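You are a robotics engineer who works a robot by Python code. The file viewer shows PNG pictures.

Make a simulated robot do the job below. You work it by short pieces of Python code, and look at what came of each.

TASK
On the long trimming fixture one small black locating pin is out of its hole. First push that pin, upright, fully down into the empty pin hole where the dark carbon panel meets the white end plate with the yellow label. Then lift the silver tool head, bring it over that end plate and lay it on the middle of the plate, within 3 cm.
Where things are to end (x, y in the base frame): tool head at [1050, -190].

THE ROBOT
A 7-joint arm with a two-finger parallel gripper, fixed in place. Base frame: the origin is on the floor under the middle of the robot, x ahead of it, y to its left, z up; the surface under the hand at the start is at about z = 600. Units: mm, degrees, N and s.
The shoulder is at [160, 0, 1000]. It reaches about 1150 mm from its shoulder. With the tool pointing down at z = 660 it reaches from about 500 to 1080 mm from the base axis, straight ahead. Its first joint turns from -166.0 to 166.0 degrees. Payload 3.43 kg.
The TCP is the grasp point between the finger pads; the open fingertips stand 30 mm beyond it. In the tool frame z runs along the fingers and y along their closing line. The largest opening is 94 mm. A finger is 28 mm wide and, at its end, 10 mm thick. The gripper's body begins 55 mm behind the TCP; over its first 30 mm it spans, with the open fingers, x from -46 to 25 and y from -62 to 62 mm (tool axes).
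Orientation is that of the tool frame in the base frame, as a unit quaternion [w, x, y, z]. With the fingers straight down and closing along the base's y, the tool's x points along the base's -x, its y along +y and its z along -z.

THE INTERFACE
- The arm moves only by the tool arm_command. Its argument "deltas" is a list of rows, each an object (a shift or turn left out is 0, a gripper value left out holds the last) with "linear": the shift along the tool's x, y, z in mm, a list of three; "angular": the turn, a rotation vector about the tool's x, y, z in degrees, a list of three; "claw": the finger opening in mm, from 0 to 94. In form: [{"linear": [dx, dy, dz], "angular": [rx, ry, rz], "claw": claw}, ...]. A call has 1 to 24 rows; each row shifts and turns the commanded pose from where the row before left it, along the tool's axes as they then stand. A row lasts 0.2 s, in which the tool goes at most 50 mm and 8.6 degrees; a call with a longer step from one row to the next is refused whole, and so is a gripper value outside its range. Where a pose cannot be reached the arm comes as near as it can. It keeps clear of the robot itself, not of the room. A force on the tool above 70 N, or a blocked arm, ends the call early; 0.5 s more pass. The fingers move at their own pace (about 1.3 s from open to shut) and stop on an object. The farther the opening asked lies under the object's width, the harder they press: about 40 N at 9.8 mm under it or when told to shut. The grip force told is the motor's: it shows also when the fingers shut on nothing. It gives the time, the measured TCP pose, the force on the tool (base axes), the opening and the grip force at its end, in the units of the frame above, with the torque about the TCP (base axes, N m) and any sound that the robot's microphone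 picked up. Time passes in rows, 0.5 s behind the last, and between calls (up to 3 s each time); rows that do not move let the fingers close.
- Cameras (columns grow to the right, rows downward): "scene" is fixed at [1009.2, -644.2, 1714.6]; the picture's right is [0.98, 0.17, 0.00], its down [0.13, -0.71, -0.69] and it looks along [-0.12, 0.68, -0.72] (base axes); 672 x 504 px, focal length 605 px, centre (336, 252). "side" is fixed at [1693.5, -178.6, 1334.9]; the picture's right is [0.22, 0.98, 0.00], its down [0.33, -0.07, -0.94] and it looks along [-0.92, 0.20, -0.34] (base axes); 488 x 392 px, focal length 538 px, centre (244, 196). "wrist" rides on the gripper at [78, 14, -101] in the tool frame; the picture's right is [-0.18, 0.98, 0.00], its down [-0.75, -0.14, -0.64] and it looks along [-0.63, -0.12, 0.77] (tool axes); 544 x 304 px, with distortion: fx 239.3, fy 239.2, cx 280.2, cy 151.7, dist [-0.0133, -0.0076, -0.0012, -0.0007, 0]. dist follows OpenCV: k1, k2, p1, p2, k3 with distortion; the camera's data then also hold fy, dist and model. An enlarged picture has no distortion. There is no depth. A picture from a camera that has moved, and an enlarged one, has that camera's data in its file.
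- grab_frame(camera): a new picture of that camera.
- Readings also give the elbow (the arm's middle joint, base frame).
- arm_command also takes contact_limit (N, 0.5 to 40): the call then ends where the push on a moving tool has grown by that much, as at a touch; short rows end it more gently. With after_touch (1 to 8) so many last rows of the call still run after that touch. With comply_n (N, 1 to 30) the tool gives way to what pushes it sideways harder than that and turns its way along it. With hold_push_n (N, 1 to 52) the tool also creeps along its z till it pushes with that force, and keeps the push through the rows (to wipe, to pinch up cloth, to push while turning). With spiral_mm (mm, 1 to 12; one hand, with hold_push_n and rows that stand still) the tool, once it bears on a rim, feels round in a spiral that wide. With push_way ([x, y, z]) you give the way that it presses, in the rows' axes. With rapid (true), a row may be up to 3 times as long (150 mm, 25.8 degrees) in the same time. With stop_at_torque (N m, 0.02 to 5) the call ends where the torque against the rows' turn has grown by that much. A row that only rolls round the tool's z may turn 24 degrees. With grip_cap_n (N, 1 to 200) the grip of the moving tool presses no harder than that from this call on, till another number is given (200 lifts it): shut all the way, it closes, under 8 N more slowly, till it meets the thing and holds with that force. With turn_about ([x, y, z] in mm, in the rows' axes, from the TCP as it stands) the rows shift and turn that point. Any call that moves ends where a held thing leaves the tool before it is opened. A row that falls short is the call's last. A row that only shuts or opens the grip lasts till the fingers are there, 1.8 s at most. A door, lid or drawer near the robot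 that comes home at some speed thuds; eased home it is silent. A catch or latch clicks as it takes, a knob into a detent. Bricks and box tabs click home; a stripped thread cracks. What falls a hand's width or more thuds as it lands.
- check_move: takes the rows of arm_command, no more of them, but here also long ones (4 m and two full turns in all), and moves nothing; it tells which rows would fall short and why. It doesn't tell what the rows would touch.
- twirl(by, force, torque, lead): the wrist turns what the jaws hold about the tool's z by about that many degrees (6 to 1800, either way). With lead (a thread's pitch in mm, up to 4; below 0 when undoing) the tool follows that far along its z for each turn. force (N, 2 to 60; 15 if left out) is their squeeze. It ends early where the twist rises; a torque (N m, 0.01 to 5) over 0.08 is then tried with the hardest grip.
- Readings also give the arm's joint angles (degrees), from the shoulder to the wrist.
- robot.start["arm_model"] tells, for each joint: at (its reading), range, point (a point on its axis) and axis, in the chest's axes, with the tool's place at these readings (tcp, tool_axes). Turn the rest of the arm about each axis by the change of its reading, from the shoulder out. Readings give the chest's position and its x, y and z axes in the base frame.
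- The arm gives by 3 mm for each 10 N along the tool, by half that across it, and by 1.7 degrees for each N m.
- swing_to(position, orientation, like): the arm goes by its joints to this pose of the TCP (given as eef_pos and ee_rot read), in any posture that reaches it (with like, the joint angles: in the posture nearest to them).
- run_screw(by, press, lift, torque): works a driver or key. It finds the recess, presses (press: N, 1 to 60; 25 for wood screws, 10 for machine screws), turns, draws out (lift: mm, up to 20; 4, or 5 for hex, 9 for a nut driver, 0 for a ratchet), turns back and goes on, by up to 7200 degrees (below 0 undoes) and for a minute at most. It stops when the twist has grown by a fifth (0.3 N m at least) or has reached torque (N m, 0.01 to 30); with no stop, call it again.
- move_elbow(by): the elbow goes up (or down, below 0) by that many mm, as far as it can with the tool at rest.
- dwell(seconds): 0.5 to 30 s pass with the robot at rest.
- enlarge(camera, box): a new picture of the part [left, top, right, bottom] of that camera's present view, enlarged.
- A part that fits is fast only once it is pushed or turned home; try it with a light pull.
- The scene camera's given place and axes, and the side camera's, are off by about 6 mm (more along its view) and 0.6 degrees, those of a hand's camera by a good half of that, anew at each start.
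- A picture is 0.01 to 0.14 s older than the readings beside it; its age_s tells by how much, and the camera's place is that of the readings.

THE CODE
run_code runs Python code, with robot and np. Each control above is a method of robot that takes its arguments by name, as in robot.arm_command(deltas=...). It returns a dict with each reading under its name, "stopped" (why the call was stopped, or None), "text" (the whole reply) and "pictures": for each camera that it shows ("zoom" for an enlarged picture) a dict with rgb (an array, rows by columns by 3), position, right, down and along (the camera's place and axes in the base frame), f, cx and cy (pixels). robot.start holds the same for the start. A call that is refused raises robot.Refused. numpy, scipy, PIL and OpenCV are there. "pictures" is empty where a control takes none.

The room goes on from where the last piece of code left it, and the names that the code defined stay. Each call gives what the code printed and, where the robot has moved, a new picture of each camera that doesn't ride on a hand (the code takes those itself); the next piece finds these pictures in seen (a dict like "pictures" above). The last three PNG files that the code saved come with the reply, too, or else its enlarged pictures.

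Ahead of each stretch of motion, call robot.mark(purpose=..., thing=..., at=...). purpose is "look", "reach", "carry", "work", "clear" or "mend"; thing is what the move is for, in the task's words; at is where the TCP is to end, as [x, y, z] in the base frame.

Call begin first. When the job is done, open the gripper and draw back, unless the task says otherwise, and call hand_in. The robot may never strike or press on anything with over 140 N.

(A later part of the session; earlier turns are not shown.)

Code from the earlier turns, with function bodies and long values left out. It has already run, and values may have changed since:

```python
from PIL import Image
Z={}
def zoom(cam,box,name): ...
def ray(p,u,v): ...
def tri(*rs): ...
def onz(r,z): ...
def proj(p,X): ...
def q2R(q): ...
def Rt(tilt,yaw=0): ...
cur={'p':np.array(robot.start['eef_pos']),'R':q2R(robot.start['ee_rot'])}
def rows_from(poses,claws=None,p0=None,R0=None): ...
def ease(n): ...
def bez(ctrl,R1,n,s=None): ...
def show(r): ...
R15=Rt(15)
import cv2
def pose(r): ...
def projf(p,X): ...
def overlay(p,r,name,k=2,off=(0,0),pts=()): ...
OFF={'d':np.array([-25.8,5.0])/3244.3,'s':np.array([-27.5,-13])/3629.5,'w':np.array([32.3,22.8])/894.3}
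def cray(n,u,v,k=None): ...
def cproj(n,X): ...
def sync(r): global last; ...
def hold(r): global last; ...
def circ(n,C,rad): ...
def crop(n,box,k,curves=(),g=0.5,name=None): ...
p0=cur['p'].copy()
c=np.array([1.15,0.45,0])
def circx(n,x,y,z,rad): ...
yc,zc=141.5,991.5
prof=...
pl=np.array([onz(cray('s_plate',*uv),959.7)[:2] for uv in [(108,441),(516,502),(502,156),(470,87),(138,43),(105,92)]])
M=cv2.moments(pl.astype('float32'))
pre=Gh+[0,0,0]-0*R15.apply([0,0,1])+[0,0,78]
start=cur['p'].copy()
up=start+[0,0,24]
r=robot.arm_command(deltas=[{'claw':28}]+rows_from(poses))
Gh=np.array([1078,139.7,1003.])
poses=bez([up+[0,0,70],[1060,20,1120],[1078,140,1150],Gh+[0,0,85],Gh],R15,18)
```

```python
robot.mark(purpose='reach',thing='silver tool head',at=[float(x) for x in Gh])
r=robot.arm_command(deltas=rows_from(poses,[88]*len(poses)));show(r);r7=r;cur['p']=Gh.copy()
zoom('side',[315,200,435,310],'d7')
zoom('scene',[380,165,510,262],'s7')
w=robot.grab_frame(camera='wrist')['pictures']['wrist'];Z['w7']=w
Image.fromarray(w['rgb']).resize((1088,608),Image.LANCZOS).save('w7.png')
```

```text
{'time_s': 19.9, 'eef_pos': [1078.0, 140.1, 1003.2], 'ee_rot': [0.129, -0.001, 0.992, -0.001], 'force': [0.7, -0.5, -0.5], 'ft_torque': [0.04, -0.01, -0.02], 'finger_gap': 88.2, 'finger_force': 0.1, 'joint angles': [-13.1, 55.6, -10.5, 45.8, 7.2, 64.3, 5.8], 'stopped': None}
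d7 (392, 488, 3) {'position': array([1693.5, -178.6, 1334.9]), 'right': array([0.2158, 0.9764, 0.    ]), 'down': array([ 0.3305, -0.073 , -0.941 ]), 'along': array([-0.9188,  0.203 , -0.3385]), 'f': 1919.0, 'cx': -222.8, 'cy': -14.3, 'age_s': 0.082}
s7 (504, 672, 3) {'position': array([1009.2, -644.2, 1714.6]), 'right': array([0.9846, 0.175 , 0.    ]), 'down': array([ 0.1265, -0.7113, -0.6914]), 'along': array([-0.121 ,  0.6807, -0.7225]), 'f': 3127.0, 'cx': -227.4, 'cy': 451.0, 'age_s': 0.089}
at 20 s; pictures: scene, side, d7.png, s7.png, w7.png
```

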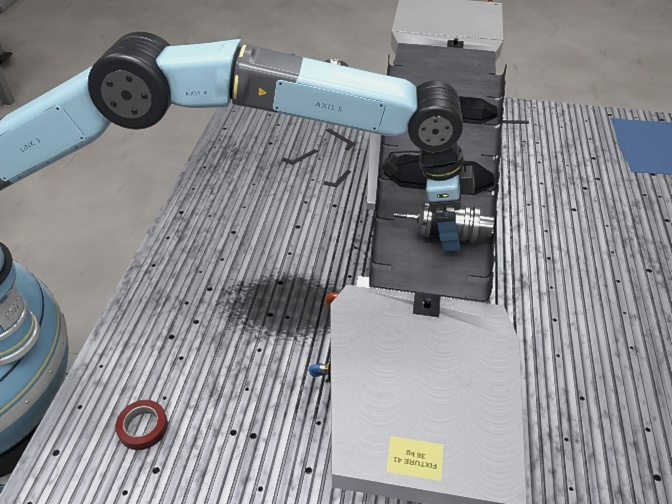

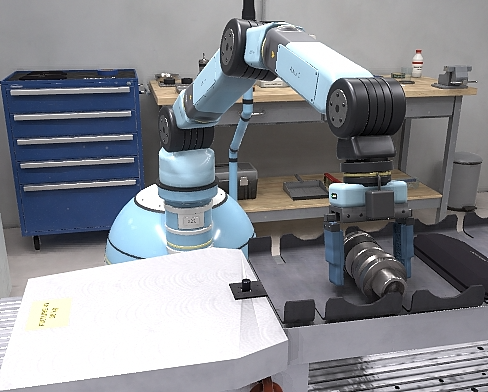

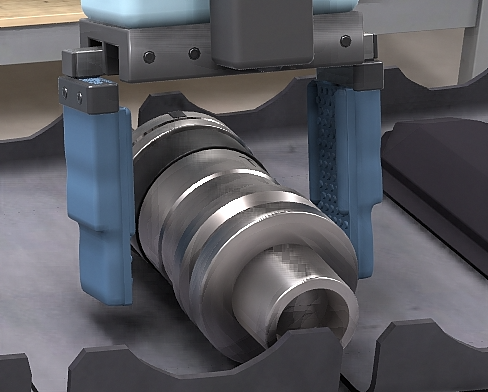

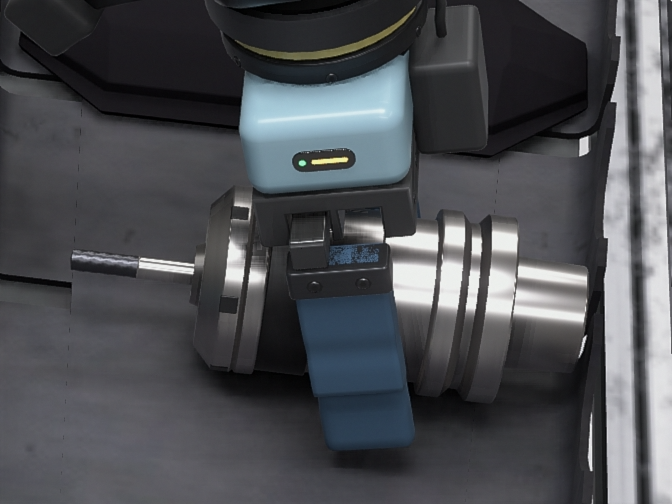

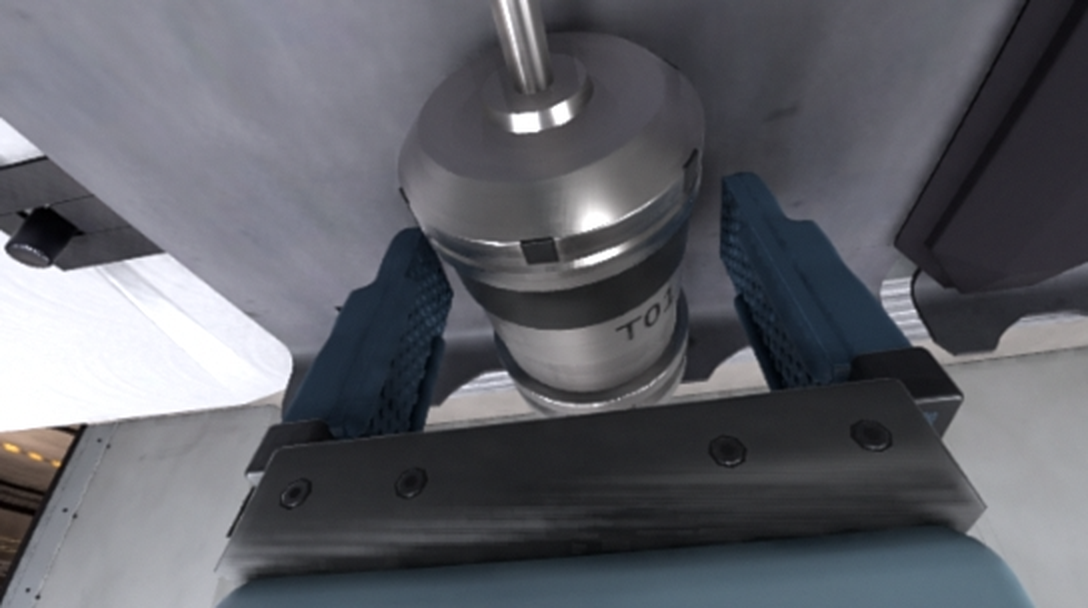

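```python
robot.mark(purpose='reach',thing='silver tool head',at=[float(x) for x in Gh])
r=robot.arm_command(deltas=[{'claw':0}]);show(r)
if 52<r['finger_gap']<64:
    goal=Gh+[-3,0,22]
    robot.mark(purpose='carry',thing='silver tool head',at=[float(x) for x in goal])
    poses=bez([Gh+[0,0,10],goal],R15,5)
    r=robot.arm_command(deltas=rows_from(poses));print(r['text']);cur['p']=goal;r8=r
zoom('side',[315,200,435,310],'d8')
zoom('scene',[380,165,510,262],'s8')
w=robot.grab_frame(camera='wrist')['pictures']['wrist'];Z['w8']=w
Image.fromarray(w['rgb']).resize((1088,608),Image.LANCZOS).save('w8.png')
```

```text
{'time_s': 21.2, 'eef_pos': [1078.5, 140.5, 1004.2], 'ee_rot': [0.132, -0.002, 0.991, 0.001], 'force': [1.6, 1.3, 1.7], 'ft_torque': [0.03, 0.05, 0.03], 'finger_gap': 60.6, 'finger_force': 40.0, 'joint angles': [-13.2, 55.4, -10.5, 46.2, 7.2, 63.9, 5.8], 'stopped': None}
time_s: 22.7
eef_pos: [1074.4, 139.8, 1026.0]
ee_rot: [0.131, -0.002, 0.991, 0.001]
force: [0.1, -0.1, -13.2]
ft_torque: [-0.02, 0.01, -0.02]
finger_gap: 60.6
finger_force: 40.1
joint angles: [-13.1, 54.3, -10.5, 45.4, 7.0, 65.8, 5.9]
elbow: [579.6, 91.3, 1258.7]
joints allow a turn about the tool's z of: [180.0, -190.0]
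chest position: [161.1, -0.9, 998.6]
chest axes: [[1.0, 0.0, -0.0013], [0.0, 1.0, -0.0001], [0.0013, 0.0001, 1.0]]
d8 (392, 488, 3) {'position': array([1693.5, -178.6, 1334.9]), 'right': array([0.2158, 0.9764, 0.    ]), 'down': array([ 0.3305, -0.073 , -0.941 ]), 'along': array([-0.9188,  0.203 , -0.3385]), 'f': 1919.0, 'cx': -222.8, 'cy': -14.3, 'age_s': 0.083}
s8 (504, 672, 3) {'position': array([1009.2, -644.2, 1714.6]), 'right': array([0.9846, 0.175 , 0.    ]), 'down': array([ 0.1265, -0.7113, -0.6914]), 'along': array([-0.121 ,  0.6807, -0.7225]), 'f': 3127.0, 'cx': -227.4, 'cy': 451.0, 'age_s': 0.09}
at 23 s; pictures: scene, side, d8.png, s8.png, w8.png
```

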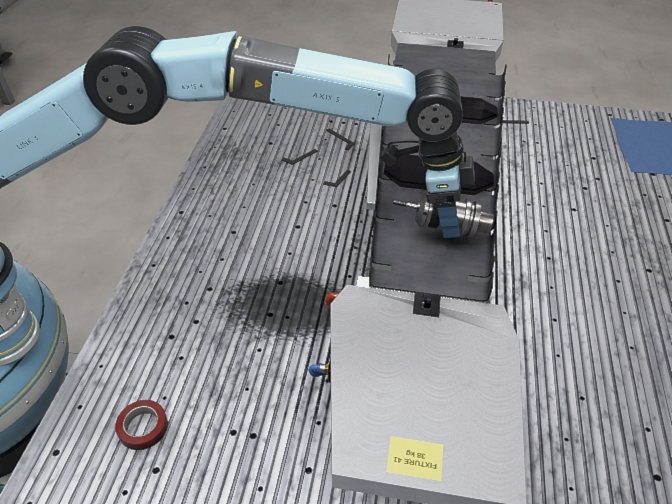

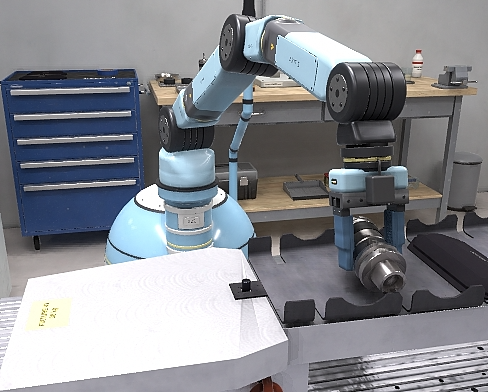

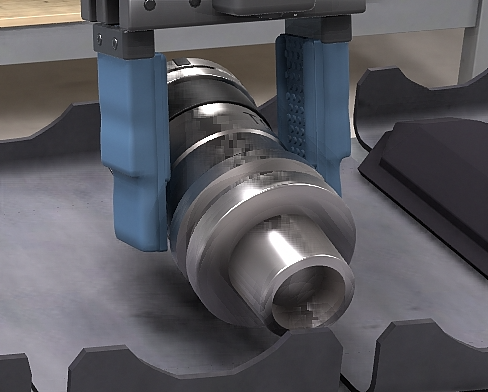

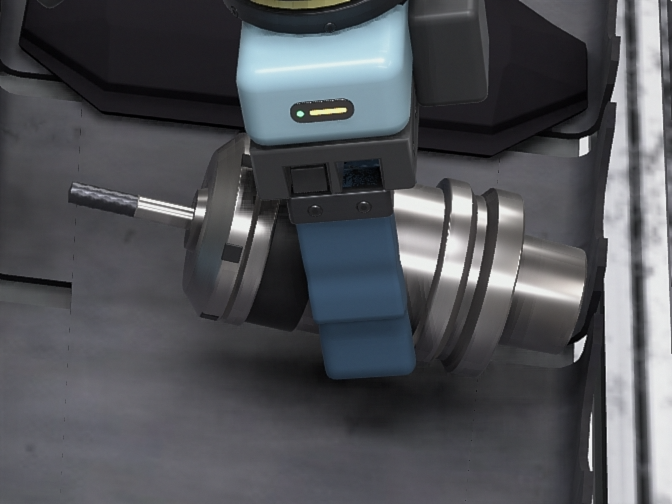

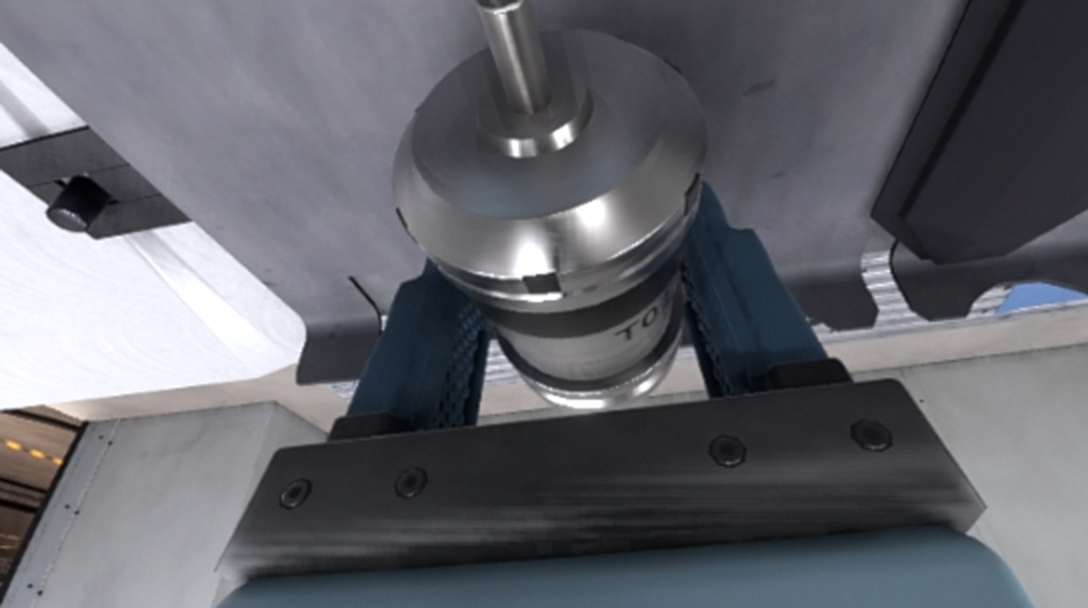

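```python
a=tri(cray('s8',70,193),);
sh=tri(cray('s8',577,298),cray('d8',311,296));print('shank end',sh)
o,d=cray('s8',70,193);bt=o+d*(139.7-o[1])/d[1];print('bit',bt)
v=sh[0]-bt;print(np.linalg.norm(v),np.degrees(np.arctan2(v[2],v[0])))
print('flange',tri(cray('s_head',603,190),cray('d_head',349,310)))
zoom('side',[350,245,431,310],'d8b')
zoom('scene',[425,185,537,269],'s8b')
r=robot.grab_frame(camera='side');print(r.get('force'),r.get('ft_torque'),r.get('time_s'))
```

```text
shank end (array([1147.5,  140.3, 1001.9]), [1.0, 1.0])
bit [ 978.16688904  139.7        1020.92672327]
170.3997613398602 -6.411017457691608
flange (array([1155.8,  155.4,  999. ]), [10.6, 10.6])
d8b (392, 488, 3) {'position': array([1693.5, -178.6, 1334.9]), 'right': array([0.2158, 0.9764, 0.    ]), 'down': array([ 0.3305, -0.073 , -0.941 ]), 'along': array([-0.9188,  0.203 , -0.3385]), 'f': 3244.3, 'cx': -638.6, 'cy': -295.0, 'age_s': 0.083}
s8b (504, 672, 3) {'position': array([1009.2, -644.2, 1714.6]), 'right': array([0.9846, 0.175 , 0.    ]), 'down': array([ 0.1265, -0.7113, -0.6914]), 'along': array([-0.121 ,  0.6807, -0.7225]), 'f': 3629.5, 'cx': -534.0, 'cy': 402.0, 'age_s': 0.09}
None None None
at 23 s; pictures: d8b.png, s8b.png
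```

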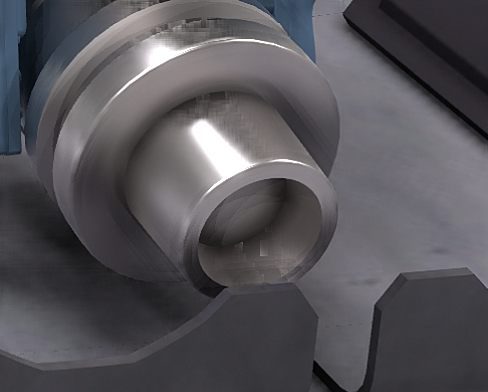

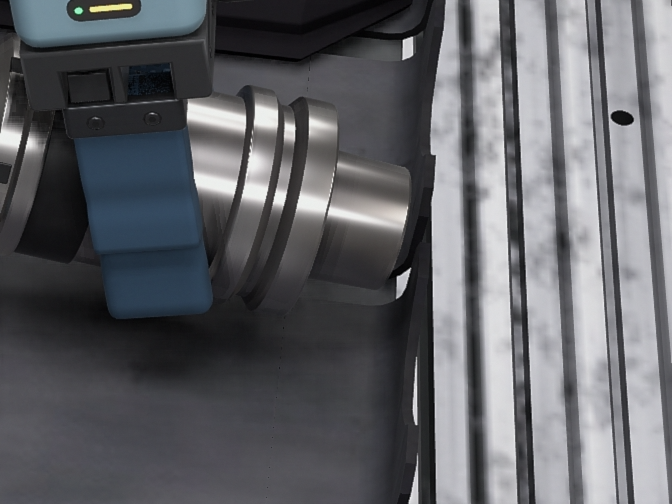

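```python
r=robot.dwell(seconds=1.5);print(r['text'])
zoom('scene',[380,165,510,262],'s9')
zoom('side',[315,200,435,310],'d9')
for a,b,box in [('s8','s9',(60,170,190,230)),('s8','s9',(480,190,600,360)),('s8','s9',(300,280,430,390)),('d8','d9',(240,220,360,330))]:
    A=cv2.cvtColor(Z[a]['rgb'],cv2.COLOR_RGB2GRAY)[box[1]:box[3],box[0]:box[2]].astype('float32')
    B=cv2.cvtColor(Z[b]['rgb'],cv2.COLOR_RGB2GRAY)[box[1]:box[3],box[0]:box[2]].astype('float32')
    print(a,box,cv2.phaseCorrelate(A,B))
```

```text
time_s: 24.2
eef_pos: [1074.5, 140.1, 1024.7]
ee_rot: [0.129, -0.003, 0.992, 0.001]
force: [-0.2, -0.2, -14.9]
mean force: [-0.14, 0.07, -15.36]
ft_torque: [0.03, -0.01, 0.0]
finger_gap: 60.6
finger_force: 40.0
joint angles: [-13.1, 54.4, -10.5, 45.5, 7.0, 65.8, 5.9]
elbow: [579.6, 91.3, 1258.7]
chest position: [161.3, -0.9, 998.6]
chest axes: [[1.0, 0.0, -0.0016], [0.0, 1.0, -0.0001], [0.0016, 0.0001, 1.0]]
s9 (504, 672, 3) {'position': array([1009.2, -644.2, 1714.6]), 'right': array([0.9846, 0.175 , 0.    ]), 'down': array([ 0.1265, -0.7113, -0.6914]), 'along': array([-0.121 ,  0.6807, -0.7225]), 'f': 3127.0, 'cx': -227.4, 'cy': 451.0, 'age_s': 0.094}
d9 (392, 488, 3) {'position': array([1693.5, -178.6, 1334.9]), 'right': array([0.2158, 0.9764, 0.    ]), 'down': array([ 0.3305, -0.073 , -0.941 ]), 'along': array([-0.9188,  0.203 , -0.3385]), 'f': 1919.0, 'cx': -222.8, 'cy': -14.3, 'age_s': 0.087}
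s8 (60, 170, 190, 230) ((0.32557305119590296, -5.35039372884799), 0.9314255141034539)
s8 (480, 190, 600, 360) ((-0.0760285391352653, 0.13152766257113058), 0.5318639621028194)
s8 (300, 280, 430, 390) ((0.45921042796489075, -0.04662156524790362), 0.5519278024744104)
d8 (240, 220, 360, 330) ((0.4243343522678842, -5.786063654681541), 0.8012723816765679)
at 24 s; pictures: scene, side, s9.png, d9.png
```

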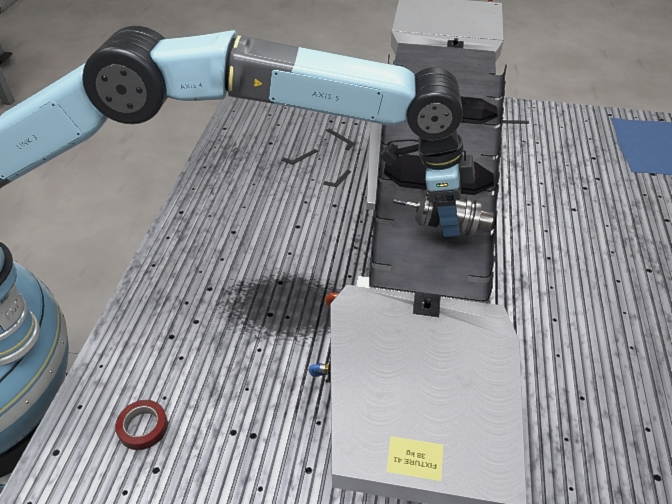

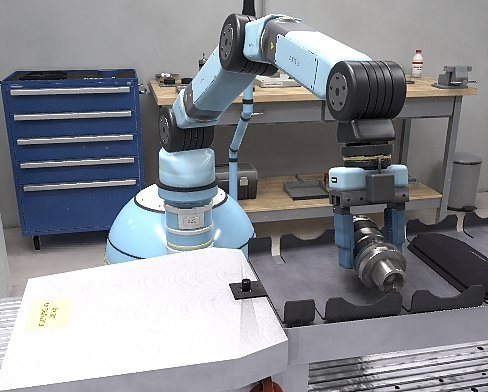

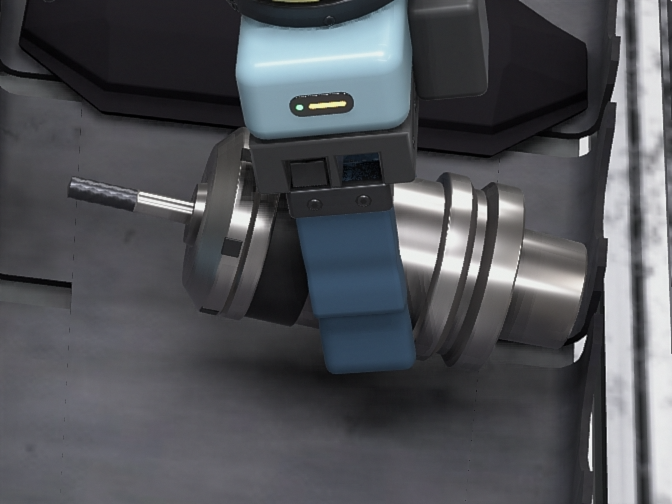

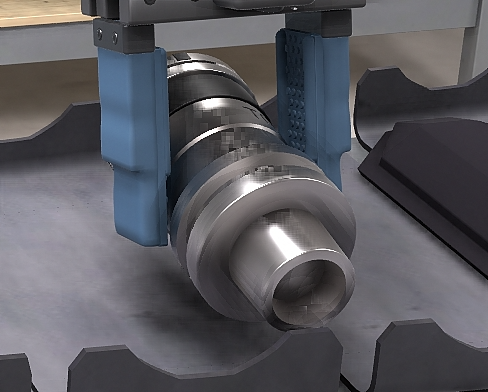

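```python
sh=tri(cray('s9',577,292.5),cray('d9',311.5,290));print('shank end',sh)
o,d=cray('s9',69.5,187.5);bt=o+d*(139.7-o[1])/d[1]
v=sh[0]-bt;ang=-np.degrees(np.arctan2(v[2],v[0]));print(bt,ang)
ref=bt+96*v/np.linalg.norm(v)
ref_t=R15.inv().apply(ref-cur['p']);print(ref,ref_t)
R2=Rt(15+ang)
rest=np.array([1050,-185,991.2])-R2.apply(ref_t);print('rest TCP',rest)
goal=rest+[0,0,9]
s0=cur['p'].copy()
poses=bez([s0+[-4,0,75],[1065,60,1095],[1050,-150,1085],goal+[0,0,60],goal],R2,22)
print(np.round([p for p,_ in poses]))
rows=rows_from(poses)
chk=robot.check_move(deltas=rows)['text'];print(chk)
if 'every row is in reach' in chk:
    robot.mark(purpose='carry',thing='silver tool head',at=[float(x) for x in rest])
    r=robot.arm_command(deltas=rows);show(r);cur['p'],cur['R']=goal,R2;r10=r
    zoom('scene',[350,315,500,428],'s10')
    zoom('side',[75,235,205,340],'d10')
    w=robot.grab_frame(camera='wrist')['pictures']['wrist'];Z['w10']=w
    Image.fromarray(w['rgb']).resize((1088,608),Image.LANCZOS).save('w10.png')
```

```text
shank end (array([1147.1,  140.5, 1004.1]), [1.0, 1.0])
[ 977.82315698  139.7        1023.30985506] 6.4743353487294595
[1073.20986179  140.15079624 1012.48519209] [ 4.96821136  0.45079624 11.62505431]
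rest TCP [1050.36757496 -185.45079624 1003.83684693]
[[1075.  140. 1027.]
 [1075.  139. 1033.]
 [1074.  137. 1043.]
 [1073.  131. 1056.]
 [1071.  119. 1067.]
 [1069.  101. 1076.]
 [1067.   79. 1081.]
 [1065.   55. 1084.]
 [1064.   30. 1086.]
 [1062.    3. 1086.]
 [1060.  -24. 1085.]
 [1058.  -51. 1083.]
 [1056.  -78. 1081.]
 [1055. -103. 1077.]
 [1053. -127. 1072.]
 [1052. -148. 1065.]
 [1051. -165. 1056.]
 [1051. -178. 1044.]
 [1050. -183. 1031.]
 [1050. -185. 1021.]
 [1050. -185. 1015.]
 [1050. -185. 1013.]]
every row is in reach
{'time_s': 29.3, 'eef_pos': [1049.4, -186.9, 1012.2], 'ee_rot': [0.184, 0.0, 0.983, 0.001], 'force': [-0.8, 0.3, -15.6], 'ft_torque': [0.03, 0.05, 0.0], 'finger_gap': 60.6, 'finger_force': 39.8, 'joint angles': [9.4, 48.5, -7.3, 59.2, 13.2, 52.4, -19.6], 'stopped': None}
s10 (504, 672, 3) {'position': array([1009.2, -644.2, 1714.6]), 'right': array([0.9846, 0.175 , 0.    ]), 'down': array([ 0.1265, -0.7113, -0.6914]), 'along': array([-0.121 ,  0.6807, -0.7225]), 'f': 2698.0, 'cx': -61.0, 'cy': -281.0, 'age_s': 0.074}
d10 (392, 488, 3) {'position': array([1693.5, -178.6, 1334.9]), 'right': array([0.2158, 0.9764, 0.    ]), 'down': array([ 0.3305, -0.073 , -0.941 ]), 'along': array([-0.9188,  0.203 , -0.3385]), 'f': 2010.4, 'cx': 632.3, 'cy': -145.6, 'age_s': 0.101}
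at 29 s; pictures: scene, side, s10.png, d10.png, w10.png
```

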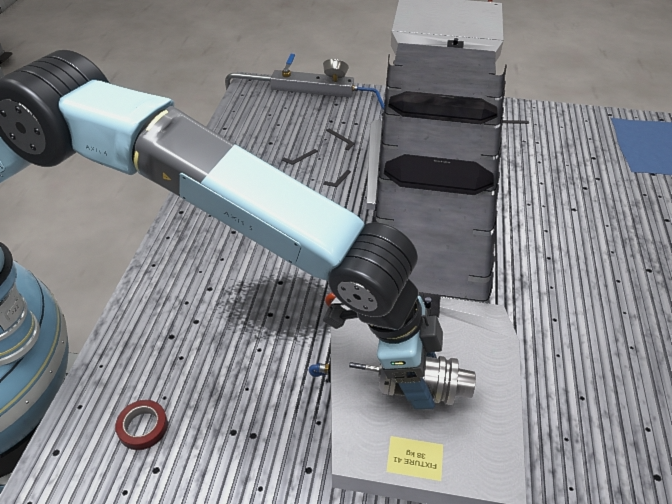

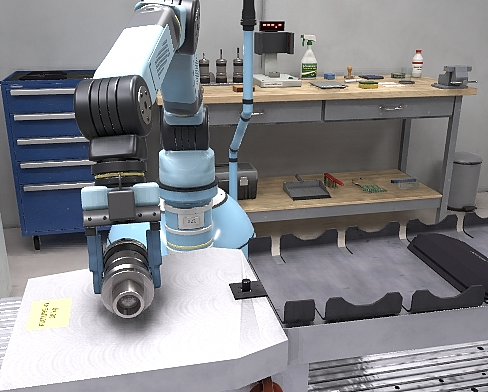

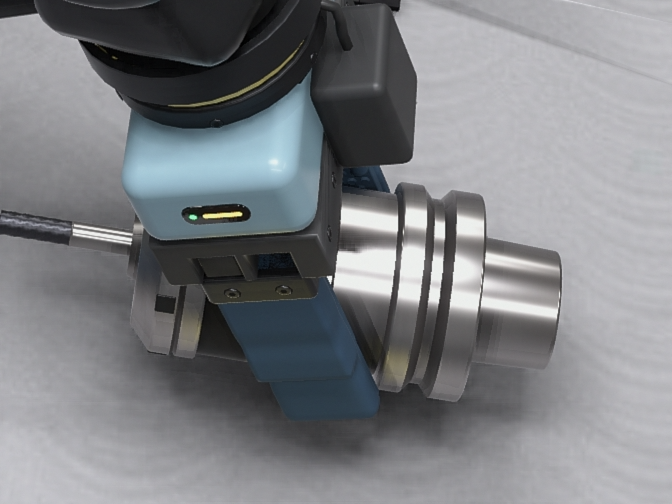

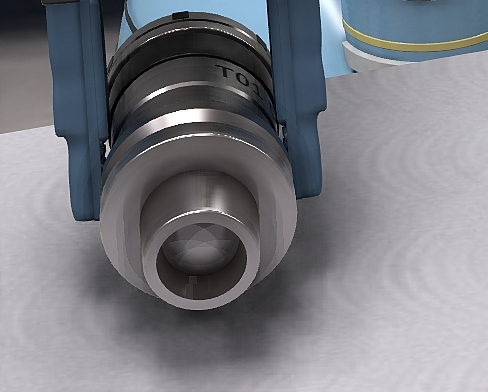

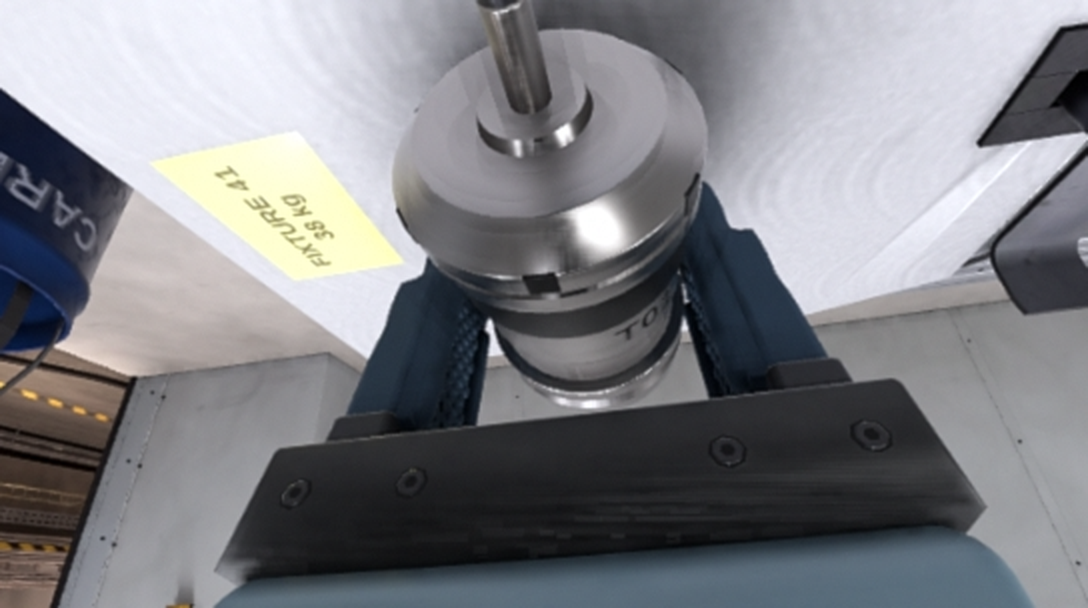

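```python
p0=cur['p'].copy()
poses=[(p0+[0,0,-z],R2) for z in (3,6,8,9.5,11,12.5,14,15.5,17)]
robot.mark(purpose='carry',thing='silver tool head',at=[float(x) for x in rest])
r=robot.arm_command(deltas=rows_from(poses),contact_limit=12);print(r['text']);r11=r
zoom('scene',[340,320,500,440],'s11')
zoom('side',[75,235,205,340],'d11')
```

```text
time_s: 31.8
eef_pos: [1049.6, -185.3, 1002.9]
ee_rot: [0.187, -0.002, 0.982, -0.001]
force: [1.8, 1.7, -9.2]
ft_torque: [0.01, -0.18, 0.02]
finger_gap: 60.6
finger_force: 39.7
joint angles: [9.4, 48.6, -7.2, 60.4, 13.2, 50.6, -19.9]
elbow: [559.4, -69.9, 1297.8]
joints allow a turn about the tool's z of: [210.0, -180.0]
chest position: [161.1, -1.0, 998.6]
chest axes: [[1.0, 0.0, -0.0013], [0.0, 1.0, 0.0], [0.0013, 0.0, 1.0]]
stopped in row 9: the force on the tool changed by as much as was asked; the commanded pose now lies on the row's line, as far along as the tool got
s11 (504, 672, 3) {'position': array([1009.2, -644.2, 1714.6]), 'right': array([0.9846, 0.175 , 0.    ]), 'down': array([ 0.1265, -0.7113, -0.6914]), 'along': array([-0.121 ,  0.6807, -0.7225]), 'f': 2540.6, 'cx': -16.8, 'cy': -285.6, 'age_s': 0.104}
d11 (392, 488, 3) {'position': array([1693.5, -178.6, 1334.9]), 'right': array([0.2158, 0.9764, 0.    ]), 'down': array([ 0.3305, -0.073 , -0.941 ]), 'along': array([-0.9188,  0.203 , -0.3385]), 'f': 2010.4, 'cx': 632.3, 'cy': -145.6, 'age_s': 0.098}
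at 32 s; pictures: scene, side, s11.png, d11.png
```

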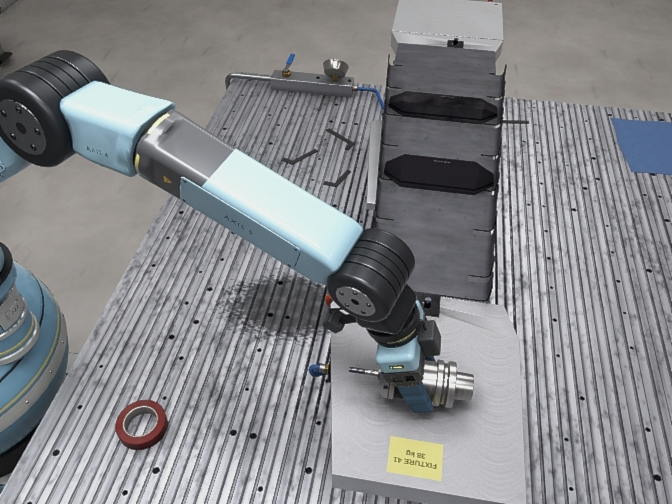

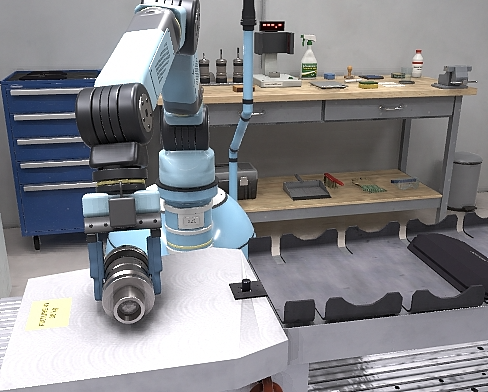

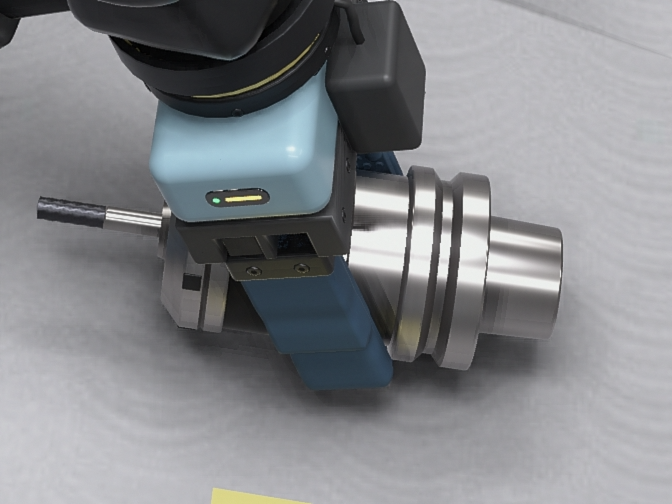

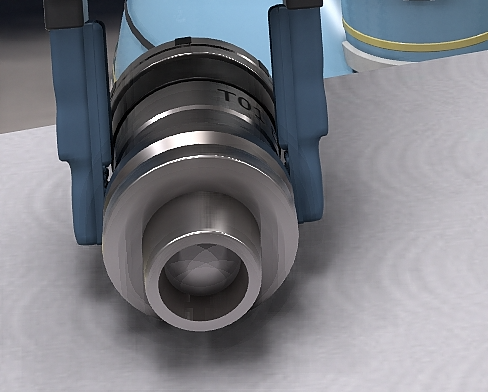

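```python
sh=tri(cray('s11',556,284),cray('d11',203,282));print('shank end',sh)
o,d=cray('s11',38,207);bt=o+d*(sh[0][1]-o[1])/d[1]
v=sh[0]-bt;print(bt,np.linalg.norm(v),np.degrees(np.arctan2(v[2],v[0])))
```

```text
shank end (array([1122.1, -186.1,  992.1]), [1.1, 1.1])
[ 952.64753306 -186.1         992.98726556] 169.4547898183796 -0.3000021673140388
at 32 s; pictures: none, as the robot has not moved
```

```python
cur['p']=np.array(r11['eef_pos'],float)
robot.mark(purpose='clear',thing='silver tool head',at=[float(x) for x in cur['p']])
r=robot.arm_command(deltas=[{'claw':88}]);show(r)
zoom('scene',[340,320,500,440],'s12')
zoom('side',[75,235,205,340],'d12')
```

```text
{'time_s': 33.8, 'eef_pos': [1049.6, -185.7, 1002.8], 'ee_rot': [0.186, -0.003, 0.983, 0.0], 'force': [-0.3, -0.1, 0.7], 'ft_torque': [0.0, -0.02, -0.02], 'finger_gap': 88.5, 'finger_force': 0.0, 'joint angles': [9.5, 48.7, -7.1, 60.3, 13.2, 50.8, -19.9], 'stopped': None}
s12 (504, 672, 3) {'position': array([1009.2, -644.2, 1714.6]), 'right': array([0.9846, 0.175 , 0.    ]), 'down': array([ 0.1265, -0.7113, -0.6914]), 'along': array([-0.121 ,  0.6807, -0.7225]), 'f': 2540.6, 'cx': -16.8, 'cy': -285.6, 'age_s': 0.083}
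d12 (392, 488, 3) {'position': array([1693.5, -178.6, 1334.9]), 'right': array([0.2158, 0.9764, 0.    ]), 'down': array([ 0.3305, -0.073 , -0.941 ]), 'along': array([-0.9188,  0.203 , -0.3385]), 'f': 2010.4, 'cx': 632.3, 'cy': -145.6, 'age_s': 0.077}
at 34 s; pictures: scene, side, s12.png, d12.png
```

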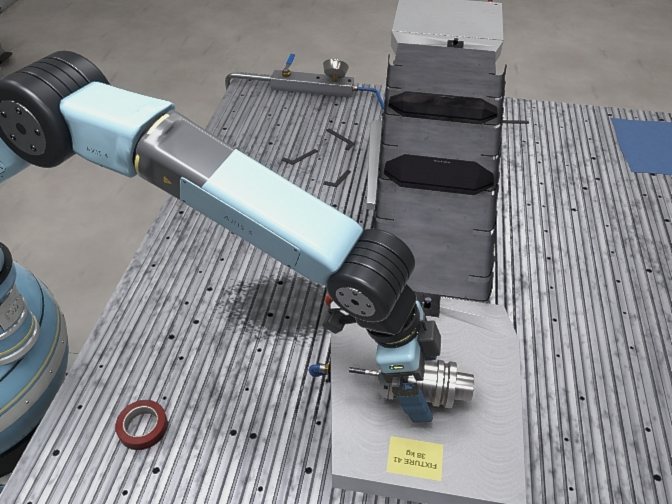

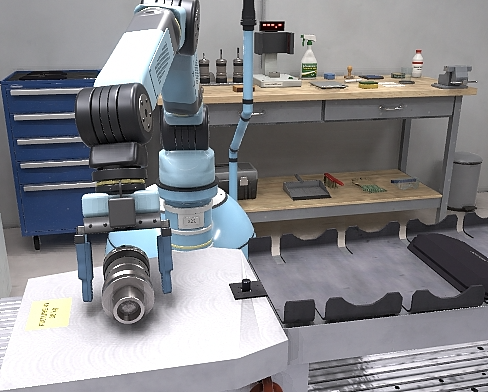

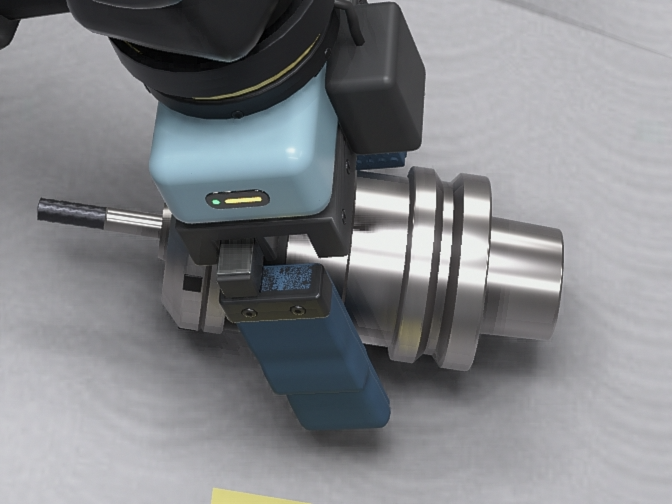

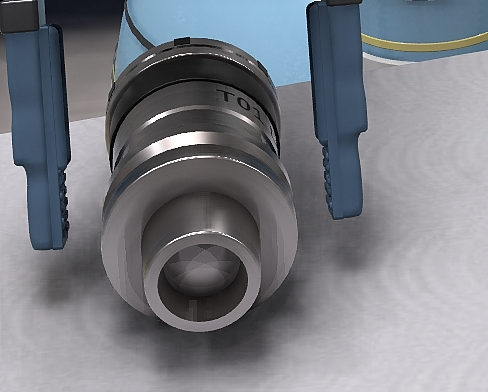

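```python
s0=cur['p'].copy();goal=s0+[-110,0,170]
robot.mark(purpose='clear',thing='silver tool head',at=[float(x) for x in goal])
poses=bez([s0+[-15,0,110],goal],R2,11)
r=robot.arm_command(deltas=rows_from(poses));show(r);cur['p']=goal
zoom('scene',[340,320,500,440],'s13')
zoom('side',[75,235,205,340],'d13')
zoom('side',[205,252,286,317],'d14')
for a,b,box in [('d12','d13',(130,210,280,340)),('s12','s13',(480,200,580,350)),('d6','d14',(210,150,290,240))]:
    A=cv2.cvtColor(Z[a]['rgb'],cv2.COLOR_RGB2GRAY)[box[1]:box[3],box[0]:box[2]].astype('float32')
    B=cv2.cvtColor(Z[b]['rgb'],cv2.COLOR_RGB2GRAY)[box[1]:box[3],box[0]:box[2]].astype('float32')
    print(a,b,cv2.phaseCorrelate(A,B))
```

```text
{'time_s': 36.4, 'eef_pos': [938.6, -185.7, 1173.4], 'ee_rot': [0.188, -0.003, 0.982, 0.0], 'force': [-0.8, -0.3, -0.6], 'ft_torque': [0.01, 0.01, 0.0], 'finger_gap': 88.5, 'finger_force': 0.0, 'joint angles': [10.1, 30.0, -7.6, 71.6, 11.4, 58.2, -20.6], 'stopped': None}
s13 (504, 672, 3) {'position': array([1009.2, -644.2, 1714.6]), 'right': array([0.9846, 0.175 , 0.    ]), 'down': array([ 0.1265, -0.7113, -0.6914]), 'along': array([-0.121 ,  0.6807, -0.7225]), 'f': 2540.6, 'cx': -16.8, 'cy': -285.6, 'age_s': 0.094}
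d13 (392, 488, 3) {'position': array([1693.5, -178.6, 1334.9]), 'right': array([0.2158, 0.9764, 0.    ]), 'down': array([ 0.3305, -0.073 , -0.941 ]), 'along': array([-0.9188,  0.203 , -0.3385]), 'f': 2010.4, 'cx': 632.3, 'cy': -145.6, 'age_s': 0.087}
d14 (392, 488, 3) {'position': array([1693.5, -178.6, 1334.9]), 'right': array([0.2158, 0.9764, 0.    ]), 'down': array([ 0.3305, -0.073 , -0.941 ]), 'along': array([-0.9188,  0.203 , -0.3385]), 'f': 3244.3, 'cx': 235.0, 'cy': -337.2, 'age_s': 0.087}
d12 d13 ((0.01976573765220735, 0.456849289757713), 0.9433560284744075)
s12 s13 ((-0.01674272361989182, -0.021452569024106083), 0.9957567886352539)
d6 d14 ((0.06294455366784035, 0.05318759268221385), 0.9186933561166127)
at 36 s; pictures: scene, side, s13.png, d13.png, d14.png
```

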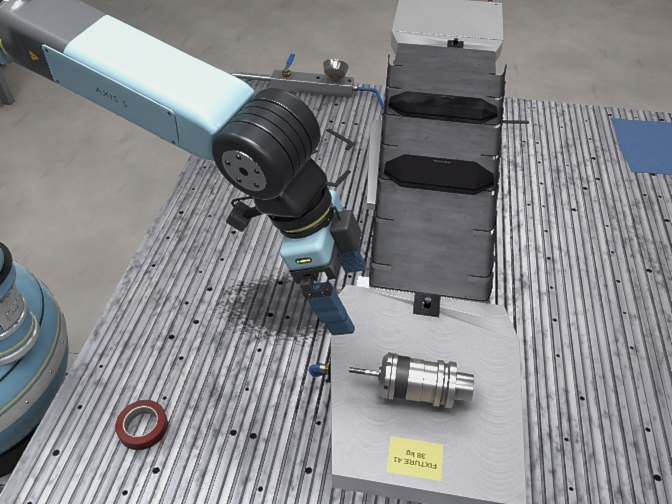

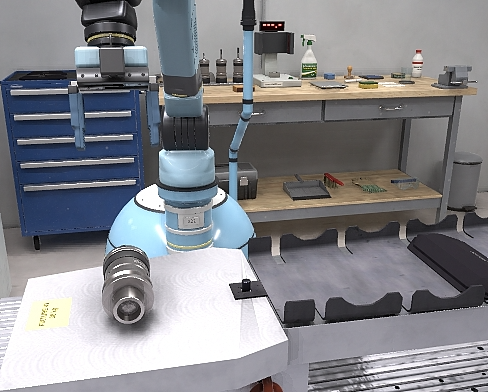

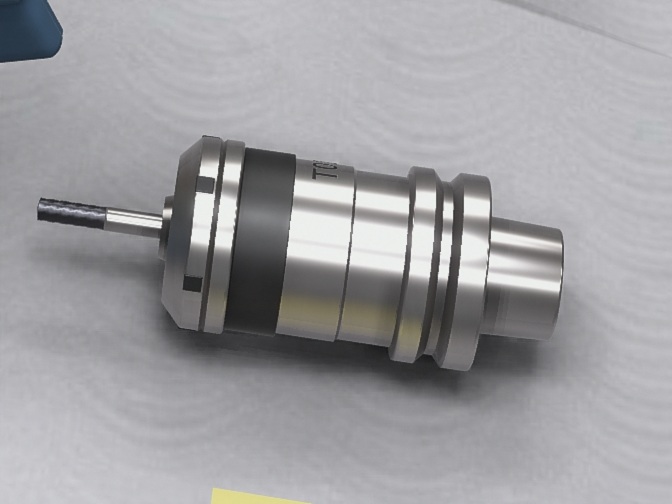

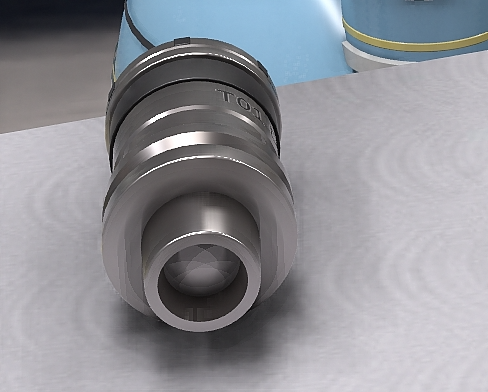

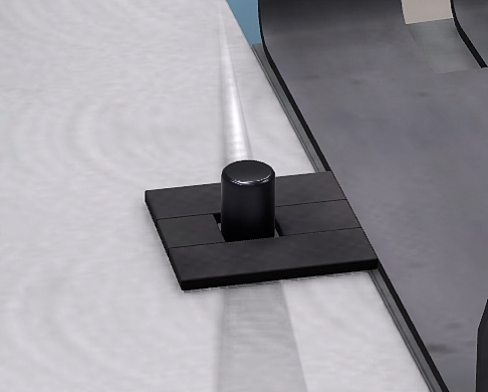

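Request:
hand_in()

```text
Handed in.
```

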